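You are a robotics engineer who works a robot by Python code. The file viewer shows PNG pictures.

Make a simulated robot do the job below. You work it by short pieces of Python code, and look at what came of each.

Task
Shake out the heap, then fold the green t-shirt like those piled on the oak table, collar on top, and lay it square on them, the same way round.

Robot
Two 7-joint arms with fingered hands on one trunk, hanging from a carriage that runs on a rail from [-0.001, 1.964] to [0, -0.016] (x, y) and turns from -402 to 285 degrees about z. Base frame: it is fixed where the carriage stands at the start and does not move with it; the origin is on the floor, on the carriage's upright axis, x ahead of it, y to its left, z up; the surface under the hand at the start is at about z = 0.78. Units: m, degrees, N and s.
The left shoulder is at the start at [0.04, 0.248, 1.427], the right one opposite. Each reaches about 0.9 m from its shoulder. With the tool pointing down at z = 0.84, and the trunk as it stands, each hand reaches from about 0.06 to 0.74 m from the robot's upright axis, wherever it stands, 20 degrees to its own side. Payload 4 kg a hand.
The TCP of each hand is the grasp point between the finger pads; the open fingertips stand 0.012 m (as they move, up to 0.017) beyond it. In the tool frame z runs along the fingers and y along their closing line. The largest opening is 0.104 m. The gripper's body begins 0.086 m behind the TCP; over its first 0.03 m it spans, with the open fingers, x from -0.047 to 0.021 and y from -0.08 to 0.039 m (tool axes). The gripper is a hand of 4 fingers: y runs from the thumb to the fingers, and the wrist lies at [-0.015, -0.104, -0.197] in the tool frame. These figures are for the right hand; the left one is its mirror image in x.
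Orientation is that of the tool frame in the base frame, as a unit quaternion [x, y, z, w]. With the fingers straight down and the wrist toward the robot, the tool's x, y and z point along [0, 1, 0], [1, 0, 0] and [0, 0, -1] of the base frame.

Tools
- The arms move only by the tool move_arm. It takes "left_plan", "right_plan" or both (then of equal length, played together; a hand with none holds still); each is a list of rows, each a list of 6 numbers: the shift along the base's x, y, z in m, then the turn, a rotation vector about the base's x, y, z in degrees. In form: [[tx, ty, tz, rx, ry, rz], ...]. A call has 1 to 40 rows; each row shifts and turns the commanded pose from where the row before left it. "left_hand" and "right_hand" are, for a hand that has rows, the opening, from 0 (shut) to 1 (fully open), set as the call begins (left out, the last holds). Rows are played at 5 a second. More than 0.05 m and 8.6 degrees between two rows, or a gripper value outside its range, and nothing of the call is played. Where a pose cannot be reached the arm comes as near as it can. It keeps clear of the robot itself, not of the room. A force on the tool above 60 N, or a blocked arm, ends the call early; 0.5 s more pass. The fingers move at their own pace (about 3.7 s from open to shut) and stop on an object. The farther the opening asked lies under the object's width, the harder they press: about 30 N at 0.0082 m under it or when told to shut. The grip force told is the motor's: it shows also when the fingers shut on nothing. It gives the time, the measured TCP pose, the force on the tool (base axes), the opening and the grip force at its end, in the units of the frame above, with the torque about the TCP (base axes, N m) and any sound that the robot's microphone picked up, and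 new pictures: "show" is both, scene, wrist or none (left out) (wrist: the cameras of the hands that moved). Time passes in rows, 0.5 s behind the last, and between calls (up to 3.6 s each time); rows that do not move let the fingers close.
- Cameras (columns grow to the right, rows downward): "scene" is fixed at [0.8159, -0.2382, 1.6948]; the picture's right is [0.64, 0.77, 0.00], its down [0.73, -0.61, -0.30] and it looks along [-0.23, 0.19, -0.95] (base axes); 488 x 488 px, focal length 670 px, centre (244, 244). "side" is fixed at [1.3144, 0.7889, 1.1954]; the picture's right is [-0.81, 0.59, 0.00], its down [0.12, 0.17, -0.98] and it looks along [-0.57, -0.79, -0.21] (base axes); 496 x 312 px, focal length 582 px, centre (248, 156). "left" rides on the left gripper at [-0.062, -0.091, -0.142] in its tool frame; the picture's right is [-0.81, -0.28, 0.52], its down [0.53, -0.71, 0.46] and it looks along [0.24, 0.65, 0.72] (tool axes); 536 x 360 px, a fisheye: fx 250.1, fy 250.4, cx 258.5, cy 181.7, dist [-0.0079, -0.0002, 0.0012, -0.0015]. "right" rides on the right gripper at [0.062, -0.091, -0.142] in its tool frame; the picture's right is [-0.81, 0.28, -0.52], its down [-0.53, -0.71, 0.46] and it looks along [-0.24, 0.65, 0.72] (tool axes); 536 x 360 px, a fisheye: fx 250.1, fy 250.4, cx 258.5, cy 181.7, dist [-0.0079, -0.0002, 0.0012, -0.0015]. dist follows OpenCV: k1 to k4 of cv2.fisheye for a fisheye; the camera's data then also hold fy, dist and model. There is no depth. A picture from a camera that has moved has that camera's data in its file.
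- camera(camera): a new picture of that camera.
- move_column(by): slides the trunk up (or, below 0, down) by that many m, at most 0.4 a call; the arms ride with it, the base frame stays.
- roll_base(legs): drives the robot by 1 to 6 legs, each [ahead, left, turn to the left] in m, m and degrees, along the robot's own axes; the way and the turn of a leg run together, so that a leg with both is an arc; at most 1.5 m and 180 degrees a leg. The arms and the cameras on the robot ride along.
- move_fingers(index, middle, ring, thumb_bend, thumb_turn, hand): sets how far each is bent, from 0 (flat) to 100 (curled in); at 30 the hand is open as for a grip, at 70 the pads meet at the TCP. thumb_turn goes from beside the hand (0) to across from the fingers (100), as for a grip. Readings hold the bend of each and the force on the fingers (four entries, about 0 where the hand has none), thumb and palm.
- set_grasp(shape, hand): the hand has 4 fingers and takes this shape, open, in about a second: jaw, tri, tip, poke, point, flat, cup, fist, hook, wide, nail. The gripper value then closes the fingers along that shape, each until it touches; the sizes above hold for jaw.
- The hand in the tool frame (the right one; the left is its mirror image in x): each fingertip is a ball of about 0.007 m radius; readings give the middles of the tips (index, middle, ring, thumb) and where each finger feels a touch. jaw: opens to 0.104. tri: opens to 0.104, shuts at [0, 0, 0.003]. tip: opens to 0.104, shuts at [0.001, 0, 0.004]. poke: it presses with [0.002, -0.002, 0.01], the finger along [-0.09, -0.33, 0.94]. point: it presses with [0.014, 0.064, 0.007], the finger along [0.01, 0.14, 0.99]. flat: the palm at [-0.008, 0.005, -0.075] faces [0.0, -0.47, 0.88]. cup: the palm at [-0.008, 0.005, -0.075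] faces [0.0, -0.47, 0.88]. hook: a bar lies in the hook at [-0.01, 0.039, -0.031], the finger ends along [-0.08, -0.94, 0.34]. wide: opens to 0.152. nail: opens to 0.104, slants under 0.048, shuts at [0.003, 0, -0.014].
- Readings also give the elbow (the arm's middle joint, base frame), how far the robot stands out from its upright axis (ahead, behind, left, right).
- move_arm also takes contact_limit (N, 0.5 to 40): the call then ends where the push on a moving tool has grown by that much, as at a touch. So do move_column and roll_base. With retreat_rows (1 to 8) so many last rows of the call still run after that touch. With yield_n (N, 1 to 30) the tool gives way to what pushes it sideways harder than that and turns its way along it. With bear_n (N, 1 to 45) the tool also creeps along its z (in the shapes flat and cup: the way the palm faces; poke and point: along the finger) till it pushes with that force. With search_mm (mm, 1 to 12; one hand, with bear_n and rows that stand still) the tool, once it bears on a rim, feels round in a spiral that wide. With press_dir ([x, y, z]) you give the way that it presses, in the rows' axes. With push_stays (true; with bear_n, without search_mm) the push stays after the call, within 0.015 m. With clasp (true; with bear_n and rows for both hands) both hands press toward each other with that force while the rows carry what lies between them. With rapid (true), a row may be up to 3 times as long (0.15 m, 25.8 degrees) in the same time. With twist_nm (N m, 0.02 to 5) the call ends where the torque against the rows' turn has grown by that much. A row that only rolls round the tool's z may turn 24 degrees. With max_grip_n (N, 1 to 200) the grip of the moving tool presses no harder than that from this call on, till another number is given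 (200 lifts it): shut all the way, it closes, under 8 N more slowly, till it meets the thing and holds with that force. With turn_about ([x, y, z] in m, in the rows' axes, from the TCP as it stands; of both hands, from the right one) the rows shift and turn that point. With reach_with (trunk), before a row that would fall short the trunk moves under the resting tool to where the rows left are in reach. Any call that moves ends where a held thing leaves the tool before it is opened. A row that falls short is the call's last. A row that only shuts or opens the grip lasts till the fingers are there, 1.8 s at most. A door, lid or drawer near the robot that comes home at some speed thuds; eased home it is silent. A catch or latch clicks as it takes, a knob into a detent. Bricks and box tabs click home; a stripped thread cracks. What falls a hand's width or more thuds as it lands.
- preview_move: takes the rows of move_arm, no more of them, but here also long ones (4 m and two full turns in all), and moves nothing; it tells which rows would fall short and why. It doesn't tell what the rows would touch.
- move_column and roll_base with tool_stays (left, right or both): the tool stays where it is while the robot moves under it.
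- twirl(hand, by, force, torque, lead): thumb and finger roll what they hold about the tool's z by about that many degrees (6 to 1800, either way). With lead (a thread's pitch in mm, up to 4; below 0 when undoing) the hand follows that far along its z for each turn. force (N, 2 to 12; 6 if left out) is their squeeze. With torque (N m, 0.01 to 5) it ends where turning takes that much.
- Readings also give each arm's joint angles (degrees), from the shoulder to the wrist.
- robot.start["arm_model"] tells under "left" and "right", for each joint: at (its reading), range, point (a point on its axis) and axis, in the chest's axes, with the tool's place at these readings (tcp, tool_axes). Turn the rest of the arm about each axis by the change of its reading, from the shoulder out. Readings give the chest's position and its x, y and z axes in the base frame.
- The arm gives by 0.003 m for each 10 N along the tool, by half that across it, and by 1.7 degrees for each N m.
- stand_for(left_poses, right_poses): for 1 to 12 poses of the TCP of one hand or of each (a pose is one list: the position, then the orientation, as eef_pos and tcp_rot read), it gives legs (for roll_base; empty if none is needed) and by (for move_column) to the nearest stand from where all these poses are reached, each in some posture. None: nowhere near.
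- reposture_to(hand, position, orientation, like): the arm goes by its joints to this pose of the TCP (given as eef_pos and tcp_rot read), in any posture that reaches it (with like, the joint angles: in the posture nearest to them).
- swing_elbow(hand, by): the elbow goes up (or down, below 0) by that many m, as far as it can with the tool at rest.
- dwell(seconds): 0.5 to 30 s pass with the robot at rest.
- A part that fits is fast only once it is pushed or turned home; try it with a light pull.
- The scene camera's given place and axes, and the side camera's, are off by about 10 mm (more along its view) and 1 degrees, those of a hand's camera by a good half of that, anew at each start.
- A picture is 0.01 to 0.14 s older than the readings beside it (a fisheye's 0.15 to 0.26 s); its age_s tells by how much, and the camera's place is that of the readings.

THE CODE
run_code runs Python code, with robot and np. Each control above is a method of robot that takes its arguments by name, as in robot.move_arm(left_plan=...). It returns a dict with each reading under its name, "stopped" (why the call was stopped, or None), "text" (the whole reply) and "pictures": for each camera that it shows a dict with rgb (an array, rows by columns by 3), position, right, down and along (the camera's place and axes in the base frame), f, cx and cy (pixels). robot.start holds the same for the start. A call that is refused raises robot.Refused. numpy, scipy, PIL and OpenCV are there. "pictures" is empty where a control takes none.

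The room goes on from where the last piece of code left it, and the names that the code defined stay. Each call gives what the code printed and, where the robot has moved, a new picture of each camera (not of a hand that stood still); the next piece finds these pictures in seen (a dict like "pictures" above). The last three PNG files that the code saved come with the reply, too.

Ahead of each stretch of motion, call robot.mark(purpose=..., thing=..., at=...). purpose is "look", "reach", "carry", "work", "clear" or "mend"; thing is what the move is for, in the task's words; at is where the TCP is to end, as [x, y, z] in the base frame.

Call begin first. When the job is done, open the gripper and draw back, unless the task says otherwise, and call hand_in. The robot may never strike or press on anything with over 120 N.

Request:
begin()

```text
The code runs in /workdir/runs/start0.
time: 0.0
left_eef_pos: [0.6272, 0.138, 1.0731]
left_tcp_rot: [0.708, 0.706, -0.004, -0.001]
left_wrist_force: [0.0, 0.0, 0.0]
left_moment: [0.0, 0.0, 0.0]
left_gripper_width: 0.1038
left_gripper_force: 0.0
left_shape: jaw
left_bend: [30.0, 30.0, 30.0, 30.0, 97.0]
left_finger forces: [0.0, 0.0, 0.1, 0.1, 0.1, 0.1]
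left_fingertips: [[-0.0055, 0.0573, 0.0035], [0.0115, 0.0589, 0.0041], [0.0285, 0.0599, -0.0002], [0.0001, -0.0597, 0.0016]]
left_joint angles: [30.8, 14.1, -28.7, 91.2, 9.9, -79.2, 28.6]
left_elbow: [0.226, 0.3132, 1.167]
right_eef_pos: [0.4879, -0.3107, 1.0683]
right_tcp_rot: [0.708, 0.706, 0.003, 0.001]
right_wrist_force: [0.0, 0.0, 0.0]
right_moment: [0.0, 0.0, 0.0]
right_gripper_width: 0.1038
right_gripper_force: 0.1
right_shape: jaw
right_bend: [30.0, 30.0, 30.0, 30.0, 97.0]
right_finger forces: [0.1, 0.1, 0.0, 0.0, 0.0, 0.0]
right_fingertips: [[0.0056, 0.0581, 0.0026], [-0.0107, 0.0597, 0.0044], [-0.0275, 0.0592, -0.0005], [0.0004, -0.0585, 0.0013]]
right_joint angles: [-1.2, 39.5, -6.3, 121.1, 26.2, -74.6, 24.8]
right_elbow: [0.0649, -0.452, 1.174]
trunk travel left (down, up): [-0.629, 0.134]
robot x, y, heading: [0.0002, -0.0009, -0.0]
stands out: [0.71, 0.09, 0.39, 0.53]
chest position: [0.0, 0.0, 1.4271]
chest axes: [[1.0, 0.0, 0.0], [0.0, 1.0, 0.0], [0.0, 0.0, 1.0]]
at 0 s; pictures: scene, right, left, side
```

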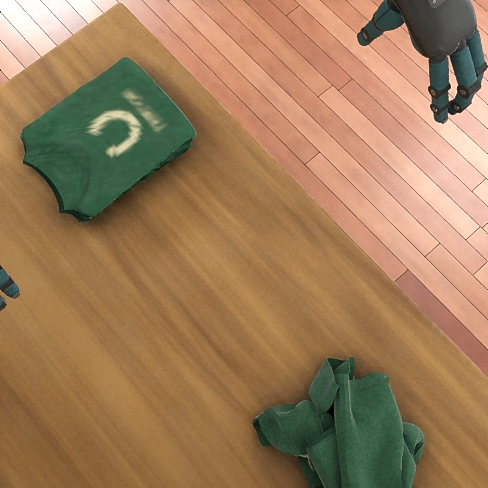

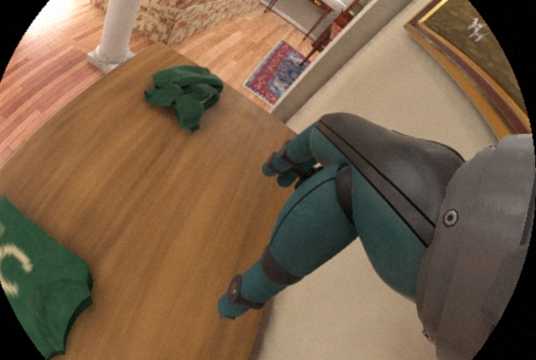

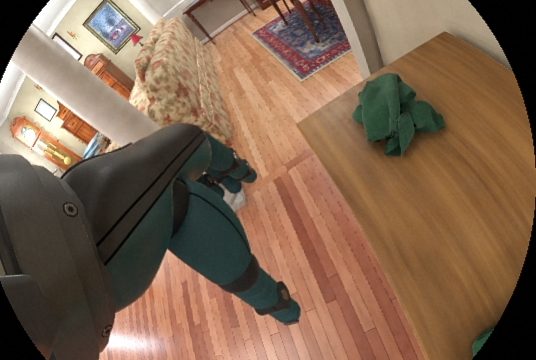

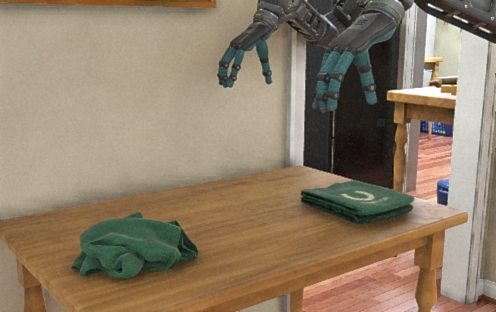

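```python
import numpy as np, cv2
from PIL import Image
from scipy.spatial.transform import Rotation as R
print(robot.start.keys())
P=robot.start['pictures']
for k,v in P.items():
    print(k,{a:(b if a!='rgb' else b.shape) for a,b in v.items()})
print(robot.start['arm_model'])
def up(img,s,name,box=None):
    im=Image.fromarray(img)
    if box: im=im.crop(box)
    im=im.resize((int(im.width*s),int(im.height*s)),Image.LANCZOS); im.save(name)
up(P['scene']['rgb'],2,'a.png'); up(P['side']['rgb'],2.4,'b.png')
```

```text
dict_keys(['stopped', 'text', 'time', 'left_eef_pos', 'left_tcp_rot', 'left_wrist_force', 'left_moment', 'left_gripper_width', 'left_gripper_force', 'left_shape', 'left_bend', 'left_finger forces', 'left_fingertips', 'left_joint angles', 'left_elbow', 'right_eef_pos', 'right_tcp_rot', 'right_wrist_force', 'right_moment', 'right_gripper_width', 'right_gripper_force', 'right_shape', 'right_bend', 'right_finger forces', 'right_fingertips', 'right_joint angles', 'right_elbow', 'trunk travel left (down, up)', 'robot x, y, heading', 'stands out', 'chest position', 'chest axes', 'pictures', 'arm_model'])
scene {'position': array([ 0.8159, -0.2382,  1.6948]), 'right': array([0.6379, 0.7701, 0.    ]), 'down': array([ 0.7345, -0.6083, -0.3007]), 'along': array([-0.2316,  0.1918, -0.9537]), 'f': 670.4, 'cx': 244.0, 'cy': 244.0, 'age_s': 0.089, 'rgb': (488, 488, 3)}
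right {'position': array([ 0.3966, -0.2487,  1.21  ]), 'right': array([ 0.2688, -0.8133,  0.5159]), 'down': array([-0.7126, -0.5283, -0.4616]), 'along': array([ 0.648 , -0.2435, -0.7217]), 'f': 250.1, 'cx': 258.5, 'cy': 181.7, 'fy': 250.4, 'dist': array([-0.0079, -0.0002,  0.0012, -0.0015]), 'model': 'fisheye', 'age_s': 0.238, 'rgb': (360, 536, 3)}
left {'position': array([0.538 , 0.0771, 1.2163]), 'right': array([-0.2823, -0.8112, -0.5122]), 'down': array([-0.7135,  0.5344, -0.4531]), 'along': array([ 0.6412,  0.2375, -0.7297]), 'f': 250.1, 'cx': 258.5, 'cy': 181.7, 'fy': 250.4, 'dist': array([-0.0079, -0.0002,  0.0012, -0.0015]), 'model': 'fisheye', 'age_s': 0.226, 'rgb': (360, 536, 3)}
side {'position': array([1.3144, 0.7889, 1.1954]), 'right': array([-0.8093,  0.5874,  0.    ]), 'down': array([ 0.1244,  0.1714, -0.9773]), 'along': array([-0.5741, -0.791 , -0.2117]), 'f': 582.2, 'cx': 248.0, 'cy': 156.0, 'age_s': 0.088, 'rgb': (312, 496, 3)}
{'left': {'at': [30.83, 14.1, -28.73, 91.24, 9.93, -79.22, 28.58], 'range': [[-66.0, 170.0], [-23.0, 147.0], [-147.0, 147.0], [2.0, 144.0], [-164.0, 164.0], [-115.0, 115.0], [-172.0, 172.0]], 'point': [[0.04, 0.1765, 0.0], [0.04, 0.2483, 0.0], [0.0884, 0.272, -0.081], [0.2263, 0.313, -0.2595], [0.3323, 0.2672, -0.2436], [0.5241, 0.1545, -0.1559], [0.5569, 0.1542, -0.2001]], 'axis': [[0.0, -1.0, 0.0], [0.8587, 0.0, 0.5125], [-0.497, -0.2437, 0.8328], [-0.3032, -0.8505, -0.4298], [-0.8021, 0.4713, -0.3668], [-0.3874, -0.878, -0.2811], [-0.5965, 0.0062, 0.8026]], 'slides': [False, False, False, False, False, False, False], 'tcp': [0.6271, 0.1381, -0.3538], 'tool_axes': [[0.0039, 1.0, -0.0048], [1.0, -0.004, -0.0066], [-0.0066, -0.0048, -1.0]]}, 'right': {'at': [-1.18, 39.46, -6.35, 121.11, 26.22, -74.64, 24.83], 'range': [[-66.0, 170.0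], [-23.0, 147.0], [-147.0, 147.0], [2.0, 144.0], [-164.0, 164.0], [-115.0, 115.0], [-172.0, 172.0]], 'point': [[0.04, -0.1765, 0.0], [0.04, -0.2483, 0.0], [0.0385, -0.3101, -0.0751], [0.0654, -0.4518, -0.2533], [0.1772, -0.4221, -0.2389], [0.3822, -0.3261, -0.1621], [0.4156, -0.3261, -0.2058]], 'axis': [[0.0, -1.0, 0.0], [-0.9998, 0.0, 0.0206], [-0.0159, -0.6355, -0.7719], [0.1235, -0.7674, 0.6292], [0.8577, 0.4014, 0.3212], [0.3313, -0.9093, 0.2518], [0.6063, 0.0007, -0.7952]], 'slides': [False, False, False, False, False, False, False], 'tcp': [0.4878, -0.3108, -0.3587], 'tool_axes': [[0.0029, 1.0, 0.0031], [1.0, -0.0029, 0.0056], [0.0056, 0.003, -1.0]]}}
at 0 s; pictures: a.png, b.png
```

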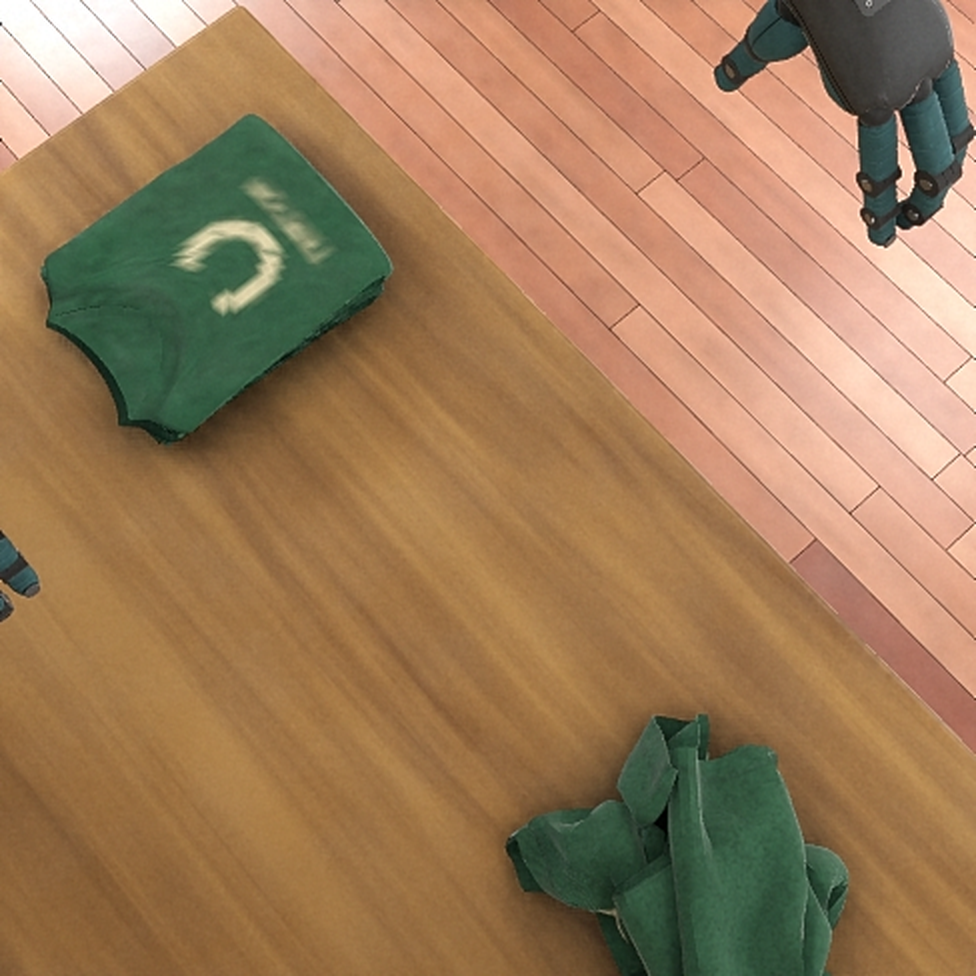

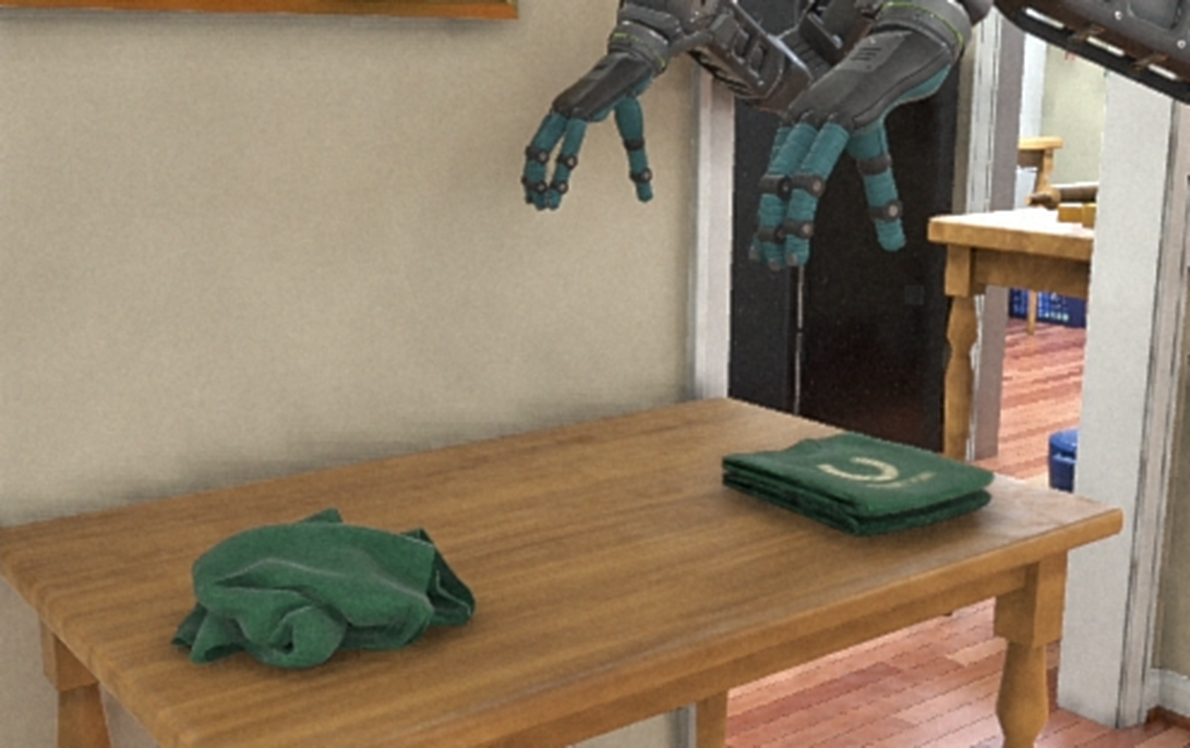

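```python
def proj(c,X):
    X=np.asarray(X,float); d=X-c['position']
    x=d@c['right']; y=d@c['down']; z=d@c['along']
    if c.get('model')=='fisheye':
        r=np.hypot(x,y); th=np.arctan2(r,z); k=c['dist']
        thd=th*(1+k[0]*th**2+k[1]*th**4+k[2]*th**6+k[3]*th**8)
        s=thd/np.maximum(r,1e-9)
        u=c['f']*x*s+c['cx']; v=c['fy']*y*s+c['cy']
        u=np.where(th>1.4,-1e4,u)
    else:
        u=c['f']*x/z+c['cx']; v=c['f']*y/z+c['cy']; u=np.where(z<=0,-1e4,u)
    return np.stack([u,v],-1)
def ray(c,u,v):
    if c.get('model')=='fisheye':
        a=(u-c['cx'])/c['f']; b=(v-c['cy'])/c['fy']; thd=np.hypot(a,b); th=thd; k=c['dist']
        for _ in range(10): th=thd/(1+k[0]*th**2+k[1]*th**4+k[2]*th**6+k[3]*th**8)
        d=np.array([a/thd*np.sin(th),b/thd*np.sin(th),np.cos(th)])
    else: d=np.array([(u-c['cx'])/c['f'],(v-c['cy'])/c['f'],1])
    d=d[0]*c['right']+d[1]*c['down']+d[2]*c['along']
    return d/np.linalg.norm(d)
def hit(c,u,v,z=0.78):
    d=ray(c,u,v); return c['position']+d*(z-c['position'][2])/d[2]
def tri(*obs):
    A=np.zeros((3,3)); b=np.zeros(3)
    for c,u,v in obs:
        d=ray(c,u,v); M=np.eye(3)-np.outer(d,d); A+=M; b+=M@c['position']
    X=np.linalg.solve(A,b)
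    return X,[np.round(proj(c,X)-[u,v],1) for c,u,v in obs]
def ortho(c,name,xr=(0.0,1.4),yr=(-0.85,0.2),z=0.78,s=800,grid=0.1):
    # picture right=+x, up=+y
    xs=np.arange(xr[0],xr[1],1/s); ys=np.arange(yr[1],yr[0],-1/s)
    X,Y=np.meshgrid(xs,ys); uv=proj(c,np.stack([X,Y,np.full_like(X,z)],-1)).astype(np.float32)
    im=cv2.remap(c['rgb'],uv[...,0],uv[...,1],cv2.INTER_CUBIC)
    if grid:
        ov=im.copy()
        for x in np.arange(np.ceil(xr[0]/grid-1e-6)*grid,xr[1],grid):
            p=int(round((x-xr[0])*s)); cv2.line(ov,(p,0),(p,im.shape[0]),(255,255,255),1); cv2.putText(im,'%.2f'%x,(p+2,12),0,0.4,(255,255,0),1); cv2.putText(ov,'%.2f'%x,(p+2,12),0,0.4,(255,255,0),1)
        for y in np.arange(np.ceil(yr[0]/grid-1e-6)*grid,yr[1],grid):
            p=int(round((yr[1]-y)*s)); cv2.line(ov,(0,p),(im.shape[1],p),(255,255,255),1); cv2.putText(im,'%.2f'%y,(2,p-2),0,0.4,(255,255,0),1); cv2.putText(ov,'%.2f'%y,(2,p-2),0,0.4,(255,255,0),1)
        im=cv2.addWeighted(im,0.75,ov,0.25,0)
    if name: Image.fromarray(im).save(name)
    return im
np.set_printoptions(precision=4,suppress=True)
ortho(P['scene'],'a.png'); ortho(P['side'],'b.png'); ortho(P['right'],'c.png')
print(tri((P['scene'],120,3),(P['side'],1121/2.4,510/2.4)))
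print(tri((P['scene'],126,57),(P['side'],994/2.4,476/2.4)))
print(tri((P['scene'],196,134),(P['side'],866/2.4,508/2.4)))
print(tri((P['scene'],90,217),(P['side'],723/2.4,458/2.4)))
```

```text
(array([0.1566, 0.0497, 0.786 ]), [array([-0. ,  0.1]), array([ 0. , -0.1])])
(array([ 0.268 , -0.013 ,  0.8246]), [array([-0. ,  0.8]), array([ 0.4, -0.3])])
(array([ 0.4368, -0.0133,  0.8256]), [array([0. , 2.5]), array([ 1.5, -0.8])])
(array([ 0.4406, -0.2021,  0.8272]), [array([0. , 0.3]), array([ 0.1, -0.1])])
at 0 s; pictures: a.png, b.png, c.png
```

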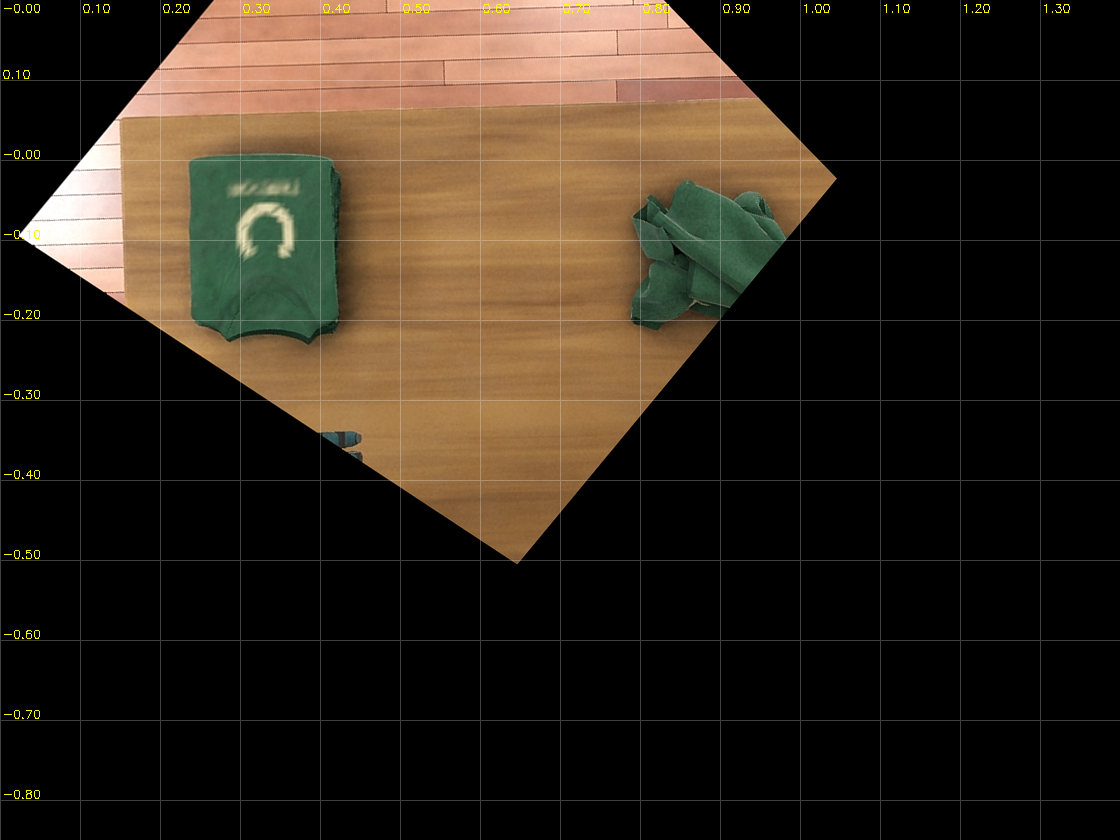

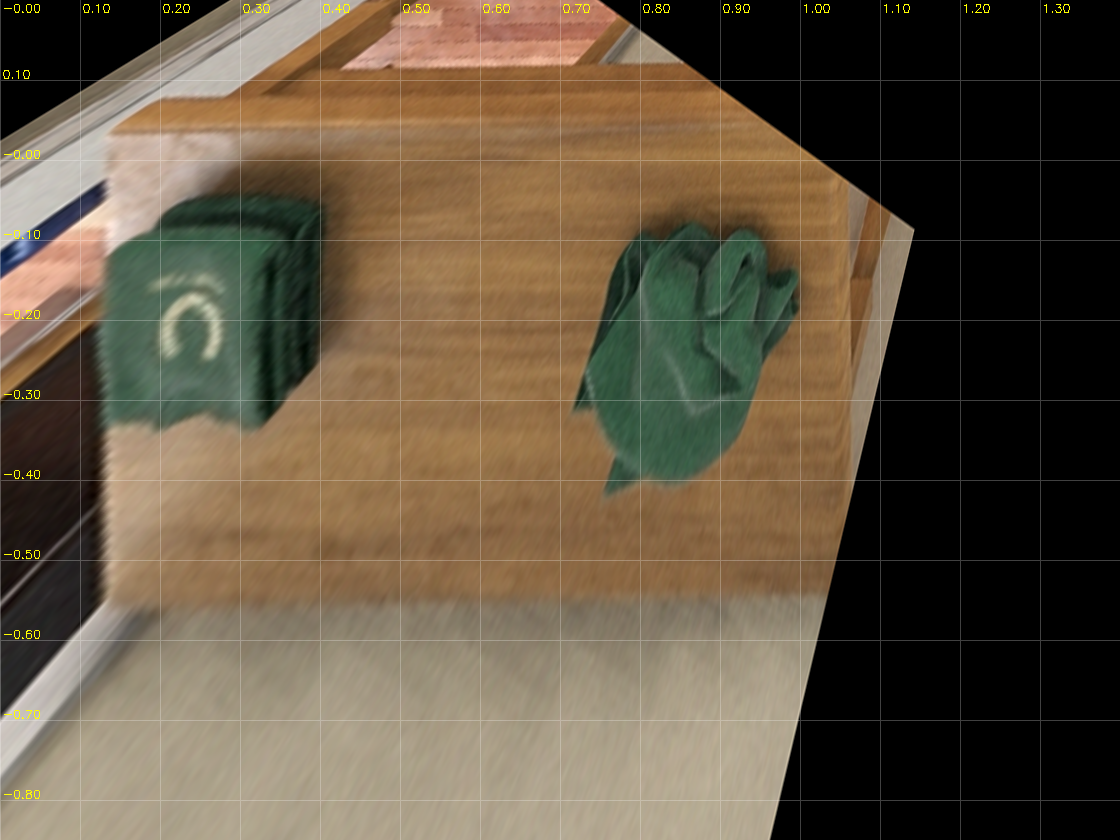

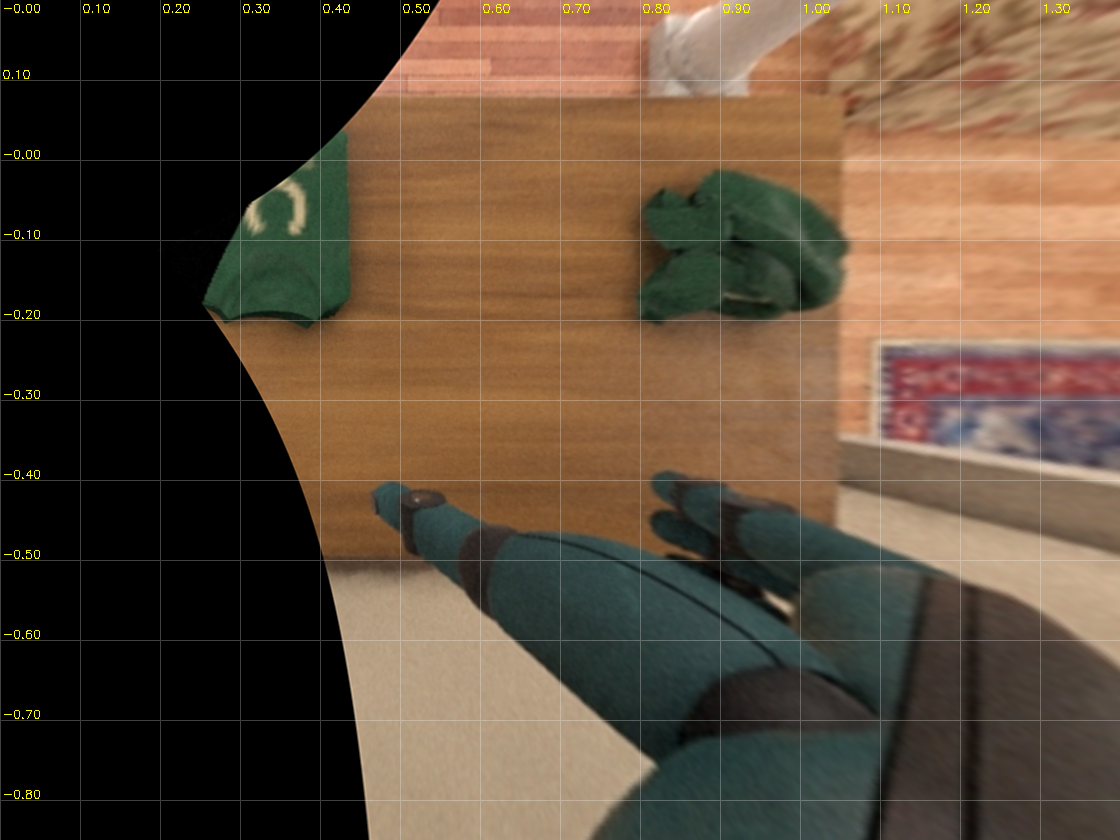

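```python
def cam(name,n=1):
    cs=[robot.camera(camera=name)['pictures'][name] for _ in range(n)]
    c=dict(cs[-1]); c['rgb']=np.mean([x['rgb'].astype(float) for x in cs],0).round().astype(np.uint8); return c
def crop(c,box,s,gam=0.7,tick=10):
    x0,y0,x1,y1=box
    x0=max(0,int(x0));y0=max(0,int(y0));x1=min(c['rgb'].shape[1],int(x1));y1=min(c['rgb'].shape[0],int(y1))
    im=c['rgb'][y0:y1,x0:x1].astype(np.float32)/255
    im=cv2.resize(im,None,fx=s,fy=s,interpolation=cv2.INTER_CUBIC)
    im=(np.clip(im,0,1)**gam*255).astype(np.uint8).copy()
    if tick:
        for u in range((x0//tick+1)*tick,x1,tick):
            p=int((u-x0+0.5)*s); cv2.line(im,(p,0),(p,6),(255,255,0),1)
            if u%(2*tick)==0: cv2.putText(im,str(u),(p-12,18),0,0.4,(255,255,0),1)
        for v in range((y0//tick+1)*tick,y1,tick):
            p=int((v-y0+0.5)*s); cv2.line(im,(0,p),(6,p),(255,255,0),1)
            if v%(2*tick)==0: cv2.putText(im,str(v),(8,p+4),0,0.4,(255,255,0),1)
    return im
def save(name,*ims,vert=False):
    if vert:
        w=max(i.shape[1] for i in ims); im=np.concatenate([np.pad(i,((0,4),(0,w-i.shape[1]),(0,0))) for i in ims],0)
    else:
        h=max(i.shape[0] for i in ims); im=np.concatenate([np.pad(i,((0,h-i.shape[0]),(0,4),(0,0))) for i in ims],1)
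    Image.fromarray(im).save(name)
C={k:cam(k,4) for k in ['scene','side','left','right']}
C0=C
save('a.png',crop(C['scene'],(240,340,440,488),5),crop(C['side'],(60,200,210,290),6.6),vert=True)
save('b.png',crop(C['right'],(135,55,235,140),7),crop(C['left'],(345,65,455,165),7))
save('c.png',crop(C['scene'],(10,45,210,235),4.5),crop(C['side'],(290,170,425,235),7),vert=True)
print(robot.camera(camera='side')['text'][:300])
```

```text
taken
at 0 s; pictures: a.png, b.png, c.png
```

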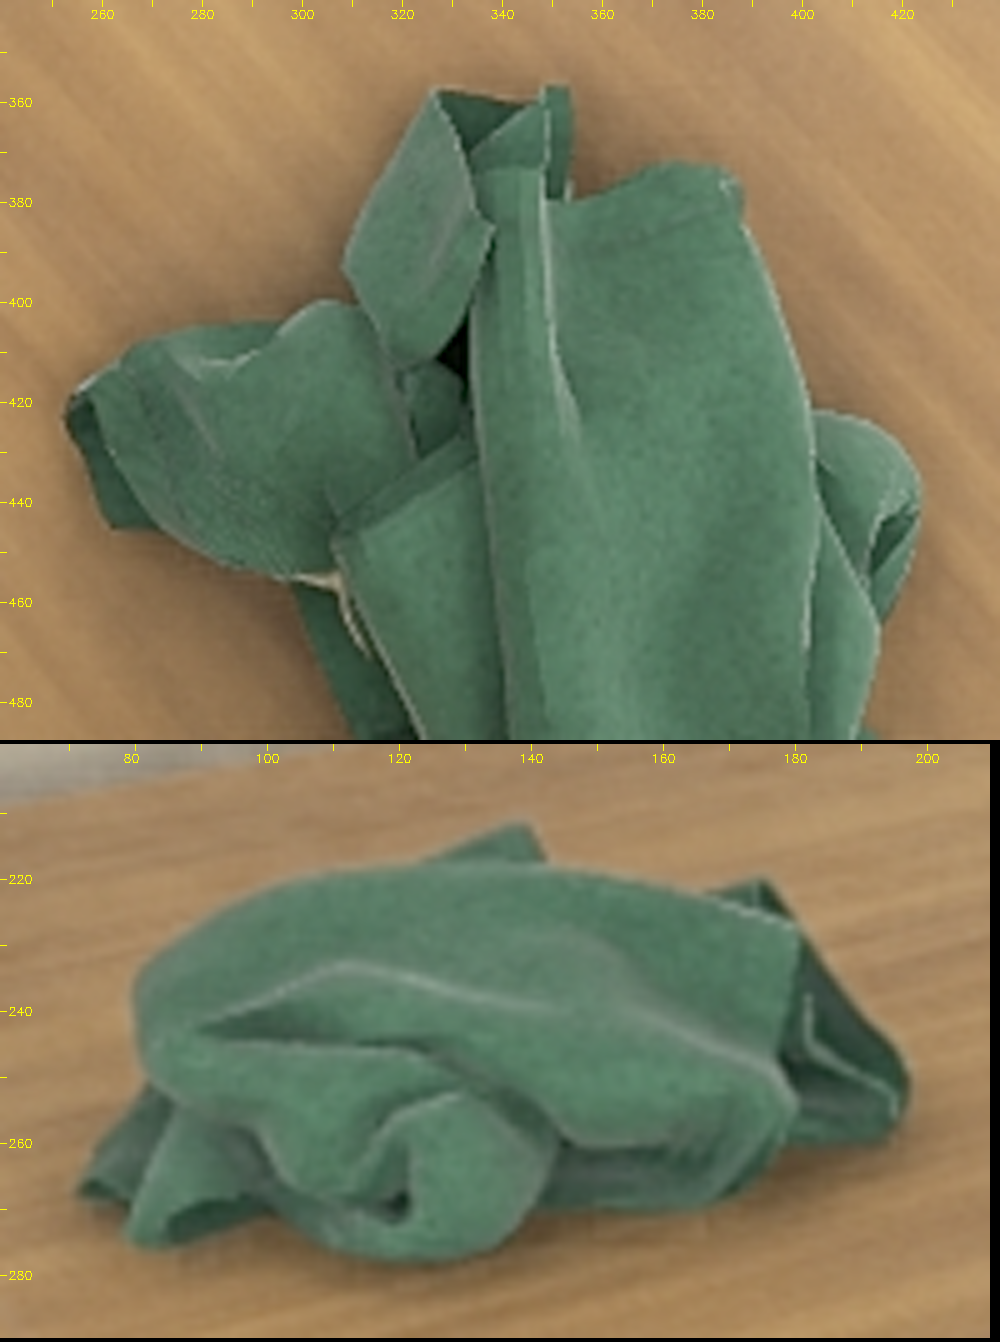

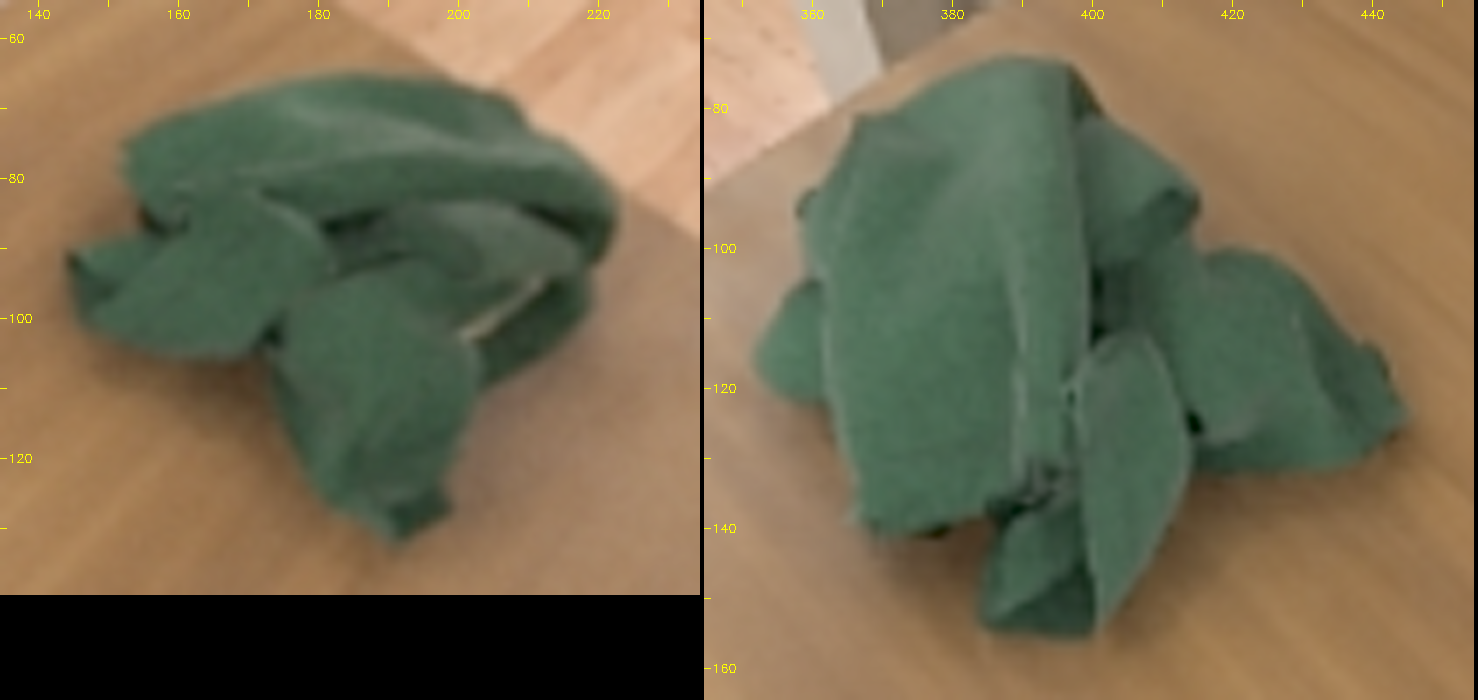

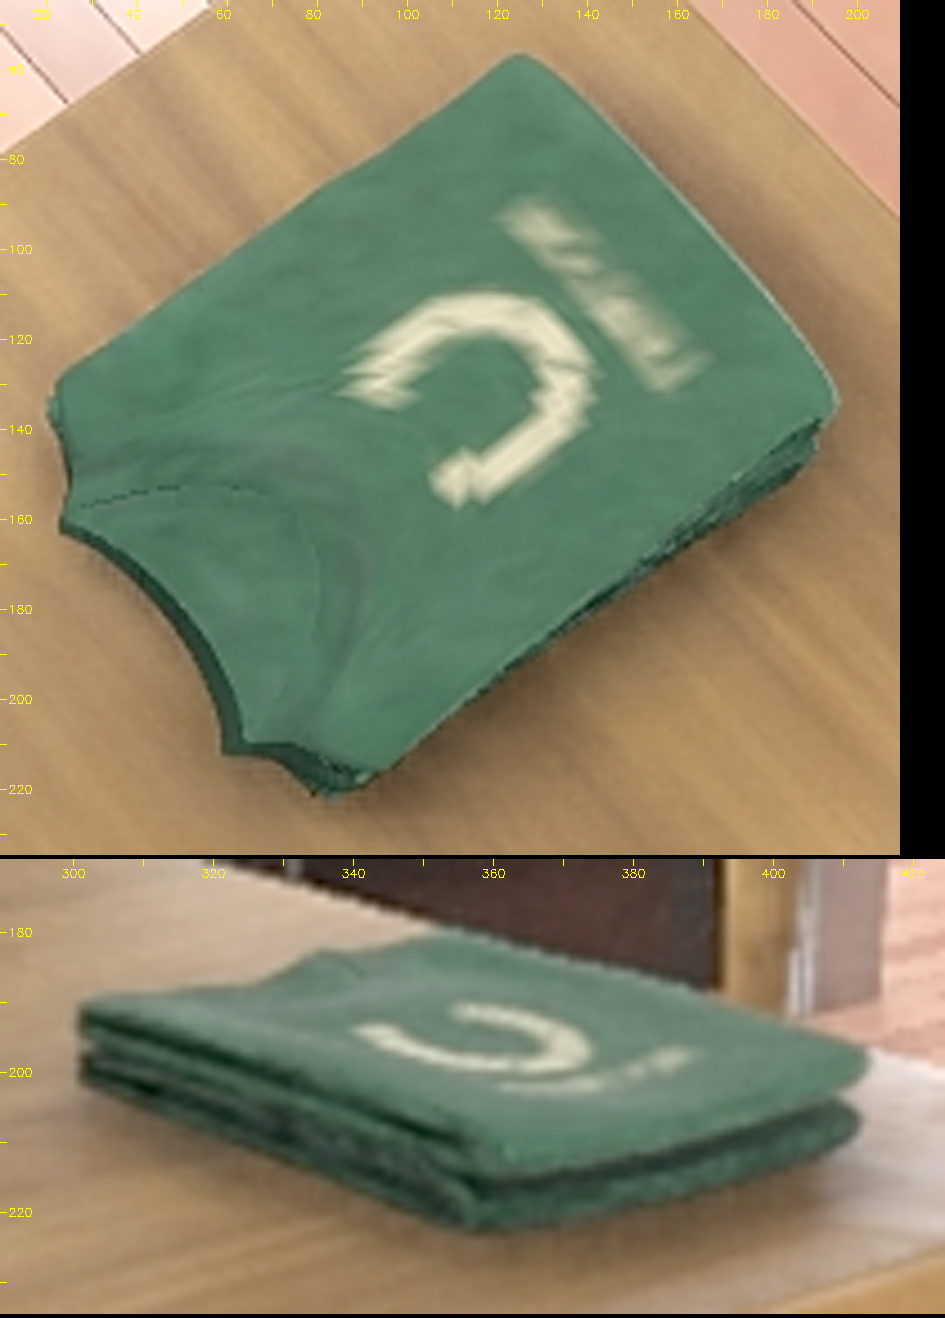

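```python
S,D,Lc,Rc=C['scene'],C['side'],C['left'],C['right']
print('hem corner',tri((S,386,375),(D,179,252),(Lc,367,139),(Rc,152,76)))
print('hem other',tri((S,343,374),(D,180,227),(Lc,390,133)))
print('tip1',tri((S,352,357),(D,197,254),(Lc,384,153),(Rc,144,91)))
print('tip2',tri((S,326,358),(Lc,401,154),(Rc,148,101)))
print('sleeve',tri((S,253,422),(Rc,191,132),(Lc,445,124)))
print('peak',tri((S,306,447),(D,139,212),(Lc,415,93)))
print('far corner', tri((D,303,166),(S,120,3))[0], hit(D,303,166,0.786),hit(D,0,219,0.786))
print('table corners',tri((Lc,298,123),(Rc,158,41)),hit(Lc,446,32),hit(Lc,298,123),hit(Rc,158,41))
AM=robot.start['arm_model']
def fk(side,q,pts=False):
    m=AM[side]; Rm=np.eye(3); t=np.zeros(3); out=[]
    for i in range(7):
        p=np.array(m['point'][i]); a=np.array(m['axis'][i]); a=a/np.linalg.norm(a)
        out.append(Rm@p+t)
        Ri=R.from_rotvec(a*np.radians(q[i]-m['at'][i])).as_matrix()
        t=Rm@(p-Ri@p)+t; Rm=Rm@Ri
    pos=Rm@np.array(m['tcp'])+t; ax=Rm@np.array(m['tool_axes']).T
    return (pos,ax,np.array(out)) if pts else (pos,ax)
def ori(yaw=0,tilt=0,roll=0):
    # fingers down, tool y at heading yaw; tilt>0 leans the fingers toward tool y
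    R0=R.from_matrix(np.array([[0,1,0],[1,0,0],[0,0,-1]]).T)
    return R.from_euler('z',yaw,degrees=True)*R.from_euler('y',-tilt,degrees=True)*R.from_euler('x',roll,degrees=True)*R0
from scipy.optimize import least_squares
def ik(side,pos,rot,head=0,cz=1.427,by=0,q0=None):
    Rh=R.from_euler('z',head,degrees=True)
    p=Rh.inv().apply(np.array(pos)-[0,by,cz]); r=Rh.inv()*rot
    m=AM[side]; lo,hi=np.array(m['range']).T; q0=np.array(m['at'] if q0 is None else q0)
    def f(q):
        a,b=fk(side,q); return np.r_[(a-p)*100,(R.from_matrix(b)*r.inv()).as_rotvec()*20,(q-q0)*0.0015]
    s=least_squares(f,np.clip(q0,lo+4,hi-4),bounds=(lo+3,hi-3))
    a,b,pts=fk(side,s.x,True)
    return round(float(np.linalg.norm(a-p)),3),round(float(np.degrees((R.from_matrix(b)*r.inv()).magnitude())),1),s.x.round(),(Rh.apply(pts[3])+[0,by,cz]).round(2)
for head in [0,-20,-35]:
  for cz in [1.427,1.25]:
    print(head,cz,'L',ik('left',[0.86,-0.04,0.81],ori(-15,0),head,cz),'R',ik('right',[0.80,-0.19,0.80],ori(0,0),head,cz))
```

```text
hem corner (array([ 0.8496, -0.0367,  0.8143]), [array([-5.9, -2.4]), array([5.7, 4.7]), array([-4.1, -7.5]), array([0.7, 0.8])])
hem other (array([ 0.8167, -0.0815,  0.8362]), [array([-3.3, -0.9]), array([7.9, 6.6]), array([ -1.8, -10.4])])
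tip1 (array([ 0.8064, -0.0492,  0.7988]), [array([-3.2, -2.3]), array([5.5, 3.4]), array([-3. , -6.9]), array([0.9, 1.3])])
tip2 (array([ 0.7844, -0.0734,  0.7914]), [array([-2.5, -3.6]), array([-3.9, -5. ]), array([-1.2,  3.4])])
sleeve (array([ 0.7847, -0.2009,  0.7834]), [array([-2.3, -4.7]), array([-0.5,  3.5]), array([-4.1, -4.4])])
peak (array([ 0.8526, -0.1793,  0.8469]), [array([-5.2,  0.3]), array([6.2, 5.7]), array([-3.5, -7.8])])
far corner [ 0.4263 -0.0806  0.9806] [ 0.1526 -0.5237  0.786 ] [ 1.036 -0.53   0.786]
table corners (array([0.997 , 0.0608, 0.8055]), [array([-0.8, -3.1]), array([-2.2,  1.6])]) [ 1.0059 -0.4865  0.78  ] [1.0138 0.0628 0.78  ] [1.0489 0.082  0.78  ]
0 1.427 L (0.17, 14.4, array([ 52., -12., -45.,  10.,   3., -12.,  33.]), array([0.3 , 0.16, 1.25])) R (0.093, 8.9, array([ 50.,   0., -42.,  10.,  13., -14.,  30.]), array([ 0.3 , -0.23,  1.24]))
0 1.25 L (0.092, 13.6, array([ 64., -14., -41.,  10.,  19., -24.,  17.]), array([0.33, 0.15, 1.13])) R (0.017, 3.3, array([ 63.,  -1., -24.,  10.,  15., -33.,  11.]), array([ 0.34, -0.23,  1.13]))
-20 1.427 L (0.102, 9.9, array([ 52.,   5., -45.,  10.,  17., -14.,  32.]), array([0.38, 0.13, 1.24])) R (0.159, 13.5, array([ 51., -15., -56.,  10.,   9., -12.,  36.]), array([ 0.22, -0.23,  1.25]))
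-20 1.25 L (0.027, 5.1, array([ 64.,   4., -27.,  10.,  19., -32.,  12.]), array([0.41, 0.12, 1.13])) R (0.08, 12.1, array([ 62., -18., -38.,  10.,  16., -24.,  15.]), array([ 0.26, -0.23,  1.13]))
-35 1.427 L (0.056, 6.1, array([ 48.,  17., -30.,  10.,  22., -16.,  22.]), array([0.43, 0.1 , 1.24])) R (0.21, 16.7, array([ 52., -20., -90.,  18.,  19., -11.,  52.]), array([ 0.16, -0.25,  1.25]))
-35 1.25 L (0.0, 0.0, array([ 48.,  24., -18.,  37.,  20., -48.,  15.]), array([0.45, 0.14, 1.07])) R (0.133, 17.6, array([ 64., -20., -90.,  24.,  45., -19.,  33.]), array([ 0.19, -0.26,  1.12]))
at 0 s; pictures: none, as the robot has not moved
```

```python
st=robot.start
def tips(s,side):
    return np.array(s[side+'_eef_pos'])+R.from_quat(s[side+'_tcp_rot']).apply(np.array(s[side+'_fingertips']))
def mark_pts(c,X,box,s,gam=0.7):
    im=crop(c,box,s,gam); x0=max(0,int(box[0])); y0=max(0,int(box[1]))
    for i,p in enumerate(proj(c,np.array(X))):
        q=(int((p[0]-x0+0.5)*s),int((p[1]-y0+0.5)*s)); cv2.circle(im,q,3,(255,0,0),-1); cv2.putText(im,str(i),(q[0]+4,q[1]-4),0,0.45,(255,0,0),1)
    return im
TL,TR=tips(st,'left'),tips(st,'right')
print(proj(S,TL),proj(S,TR),proj(D,TL),proj(D,TR))
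save('a.png',mark_pts(S,TL,(345,10,488,135),6),mark_pts(S,TR,(0,260,60,330),6))
save('b.png',mark_pts(D,np.r_[TL,TR],(205,50,390,125),7))
save('c.png',mark_pts(Lc,TL,(170,130,320,340),4),mark_pts(Rc,TR,(200,130,330,340),4))
```

```text
[[437.4904 115.494 ]
 [450.0217 107.6142]
 [463.5149  97.0573]
 [365.7595  36.3716]] [[ 12.9306 276.6668]
 [  0.3489 288.7805]
 [-16.5396 298.0656]
 [-55.9839 193.0879]] [[327.6211 112.6515]
 [334.5275 114.4271]
 [342.0474 113.0067]
 [381.4753 105.7062]] [[238.8934  87.6083]
 [234.2897  87.8898]
 [230.3854  85.2259]
 [277.2838  84.4365]]
at 0 s; pictures: a.png, b.png, c.png
```

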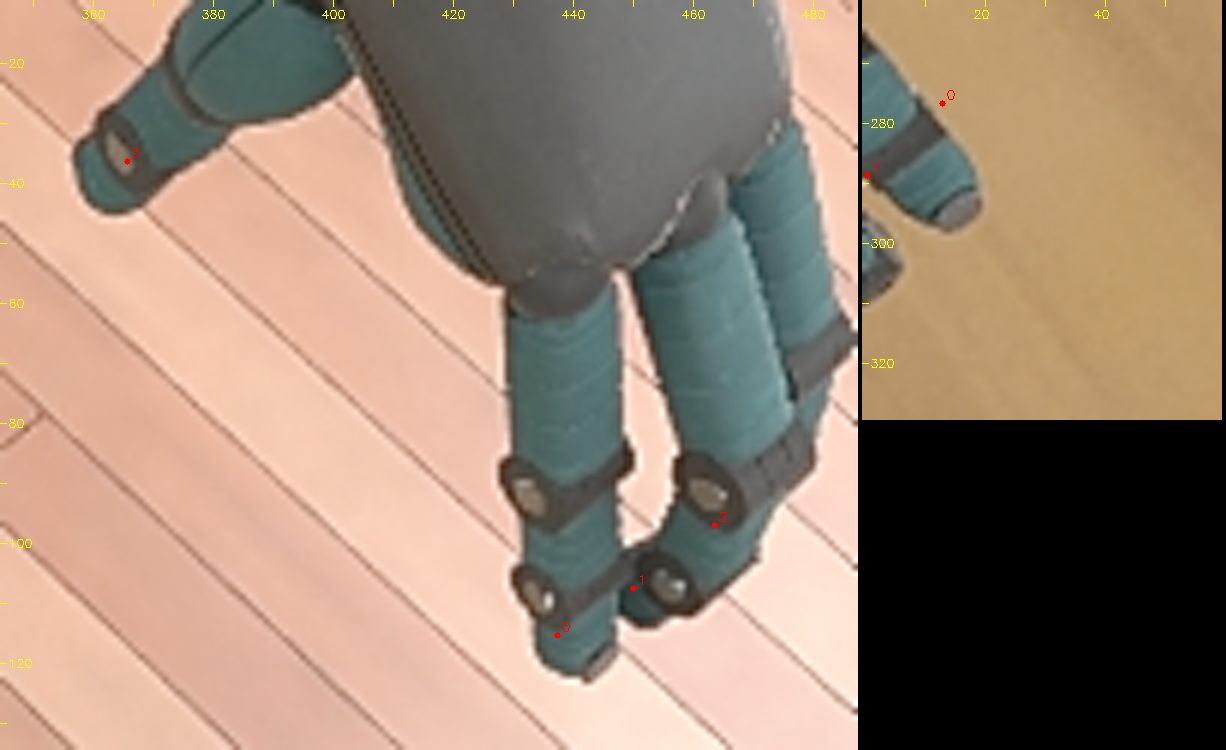

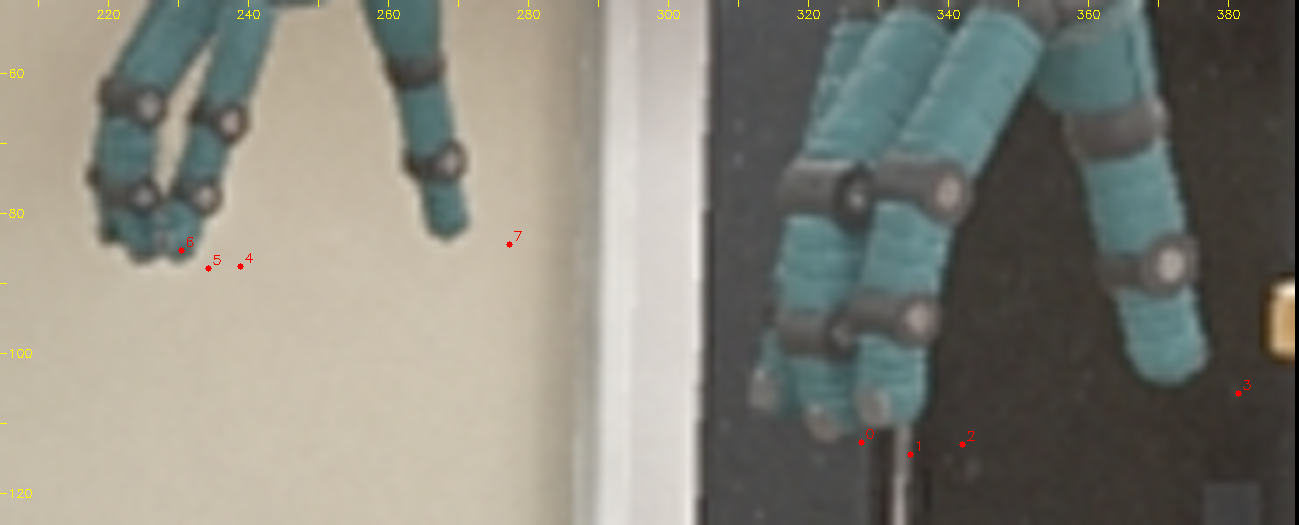

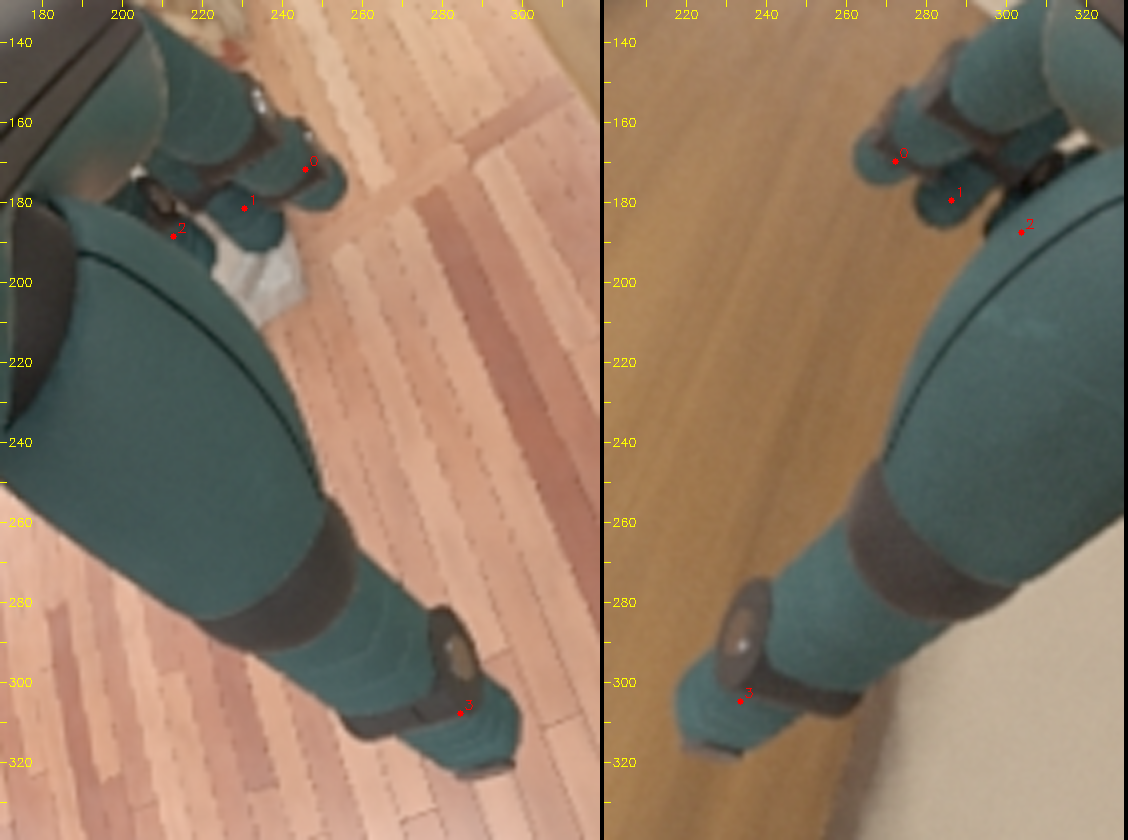

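```python
CAL={k:np.zeros(6) for k in ['scene','side','left','right']}
def fix(c,name,p=None):
    p=CAL[name] if p is None else p
    raw=c.get('raw') or {k:c[k] for k in ['position','right','down','along']}
    M=np.array([raw['right'],raw['down'],raw['along']]).T
    M2=M@R.from_rotvec(p[3:]).as_matrix()
    o=dict(c); o['raw']=raw; o['position']=raw['position']+M@p[:3]; o['right'],o['down'],o['along']=M2.T; return o
KN=[] # known points: (name,cam,X,uv,sigma)
for X,uv in [(TL[0],(440.5,115.5)),(TL[1],(453,107.5)),(TL[3],(363.5,38)),(TR[0],(12.5,291)),(TR[1],(0,303))]: KN.append(('scene',S,X,uv,3.5))
for X,uv in zip(np.r_[TL,TR],[(317.5,105),(324,107),(331.5,105.5),(371,99.5),(230,83),(225.5,83.5),(221.5,81),(268,80)]): KN.append(('side',D,X,uv,2.5))
for X,uv in [(TL[0],(249,175)),(TL[1],(233,185)),(TL[3],(288,310))]: KN.append(('left',Lc,X,uv,2))
for X,uv in [(TR[0],(269,169)),(TR[1],(284,179.5)),(TR[3],(230,305))]: KN.append(('right',Rc,X,uv,2))
SH=[ # shared points: (z or None,[(name,cam,uv)])
 (0.78,[('scene',S,(120,3)),('side',D,(467,213))]),
 (0.78,[('left',Lc,(298,123)),('right',Rc,(158,41))]),
 (None,[('scene',S,(126,58)),('side',D,(413,198))]),
 (None,[('scene',S,(195,134)),('side',D,(359,212))]),
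 (None,[('scene',S,(91,215)),('side',D,(301,190.5)),('right',Rc,(88,262))]),
 (None,[('scene',S,(386,375)),('side',D,(179,252)),('left',Lc,(367,139)),('right',Rc,(152,76))]),
 (None,[('scene',S,(352,357)),('side',D,(197,254)),('left',Lc,(384,153)),('right',Rc,(144,91))]),
 (None,[('scene',S,(326,358)),('left',Lc,(401,154)),('right',Rc,(148,101))]),
 (None,[('scene',S,(253,422)),('right',Rc,(191,132)),('left',Lc,(445,124))]),
 (None,[('scene',S,(306,447)),('side',D,(139,212)),('left',Lc,(415,93))]),
]
names=list(CAL)
def ba():
    X0=np.array([tri(*[(c,*uv) for n,c,uv in o])[0] for z,o in SH])
    def f(v):
        p={n:v[6*i:6*i+6] for i,n in enumerate(names)}; X=v[24:].reshape(-1,3); r=[]
        for n in names:
            k=1 if n in('scene','side') else 0.55
            r+=list(p[n][:3]/(np.array([.008,.008,.015])*k))+list(p[n][3:]/(0.014*k))
        for n,c,x,uv,s in KN: r+=list((proj(fix(c,n,p[n]),x)-uv)/s)
        for (z,o),x in zip(SH,X):
            if z: r.append((x[2]-z)/0.004)
            for n,c,uv in o: r+=list((proj(fix(c,n,p[n]),x)-uv)/1.5)
        return np.array(r)
    s=least_squares(f,np.r_[np.zeros(24),X0.ravel()],loss='soft_l1',x_scale=0.01)
    for i,n in enumerate(names): CAL[n]=s.x[6*i:6*i+6]; print(n,CAL[n][:3],np.degrees(CAL[n][3:]))
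    for (z,o),x in zip(SH,s.x[24:].reshape(-1,3)): print(x,[(proj(fix(c,n),x)-uv).round(1) for n,c,uv in o])
    print([(n,(proj(fix(c,n),x)-uv).round(1)) for n,c,x,uv,s_ in KN])
ba()
_cam=cam
def cam(name,n=2): return fix(_cam(name,n),name)
C={k:fix(C0[k],k) for k in C0}
print('far table corners',hit(C['side'],303,166),hit(C['left'],446,32),hit(C['side'],0,219))
save('a.png',ortho(C['scene'],None,(0.1,1.1),(-0.55,0.1),z=0.825,s=1100,grid=0.05))
```

```text
scene [-0.0037 -0.0025  0.0139] [0.4026 0.1347 1.3635]
side [0.0044 0.0118 0.0008] [ 0.0703  0.7085 -0.1113]
left [-0.0021 -0.0019 -0.0017] [ 0.2717 -0.2523 -0.6104]
right [ 0.002  -0.0011  0.0002] [-0.5419 -0.1469 -0.9135]
[0.1468 0.0684 0.7781] [array([ 0.2, -0.4]), array([-0.5, -0.3])]
[1.0233 0.0667 0.7816] [array([-0.5,  0.9]), array([1.1, 0.9])]
[0.2582 0.002  0.8162] [array([ 0. , -0.1]), array([-0.2,  0.1])]
[ 0.4238 -0.0017  0.8147] [array([0. , 1.1]), array([ 2. , -0.6])]
[ 0.4283 -0.1864  0.8213] [array([2., 0.]), array([-0.4, -1. ]), array([0.1, 1.9])]
[ 0.8443 -0.0345  0.8101] [array([-1.5, -0.8]), array([-1. ,  0.7]), array([-0.9, -0.8]), array([-0.3, -0.7])]
[ 0.8006 -0.0472  0.794 ] [array([-0. , -0.2]), array([-1.1, -0.3]), array([0. , 0.4]), array([-0.5,  0.1])]
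[ 0.7793 -0.0744  0.7945] [array([-0.1,  0.1]), array([-0.3, -0.8]), array([-1. ,  0.4])]
[ 0.7776 -0.2004  0.791 ] [array([0.1, 0. ]), array([-0.5,  0.4]), array([ 0.1, -0.6])]
[ 0.8434 -0.1743  0.8465] [array([0.3, 0.6]), array([1.9, 0.2]), array([ 0.3, -0.4])]
[('scene', array([-0.5,  0.1])), ('scene', array([-0.5, -0.2])), ('scene', array([ 1.3, -1. ])), ('scene', array([-1.6, -0.6])), ('scene', array([-1.7,  0.1])), ('side', array([0.1, 1. ])), ('side', array([0.5, 0.7])), ('side', array([0.4, 0.7])), ('side', array([0.5, 0.2])), ('side', array([-0.1,  0.1])), ('side', array([-0.2, -0.1])), ('side', array([-0.1, -0.2])), ('side', array([0.4, 0.3])), ('left', array([0.6, 0.3])), ('left', array([ 1.1, -0.4])), ('left', array([-0.7,  0.6])), ('right', array([ 1.9, -0. ])), ('right', array([ 0.8, -0.5])), ('right', array([-0.8, -1.4]))]
far table corners [ 0.1408 -0.4968  0.78  ] [ 1.0259 -0.4982  0.78  ] [ 1.021  -0.5009  0.78  ]
at 0 s; pictures: a.png
```

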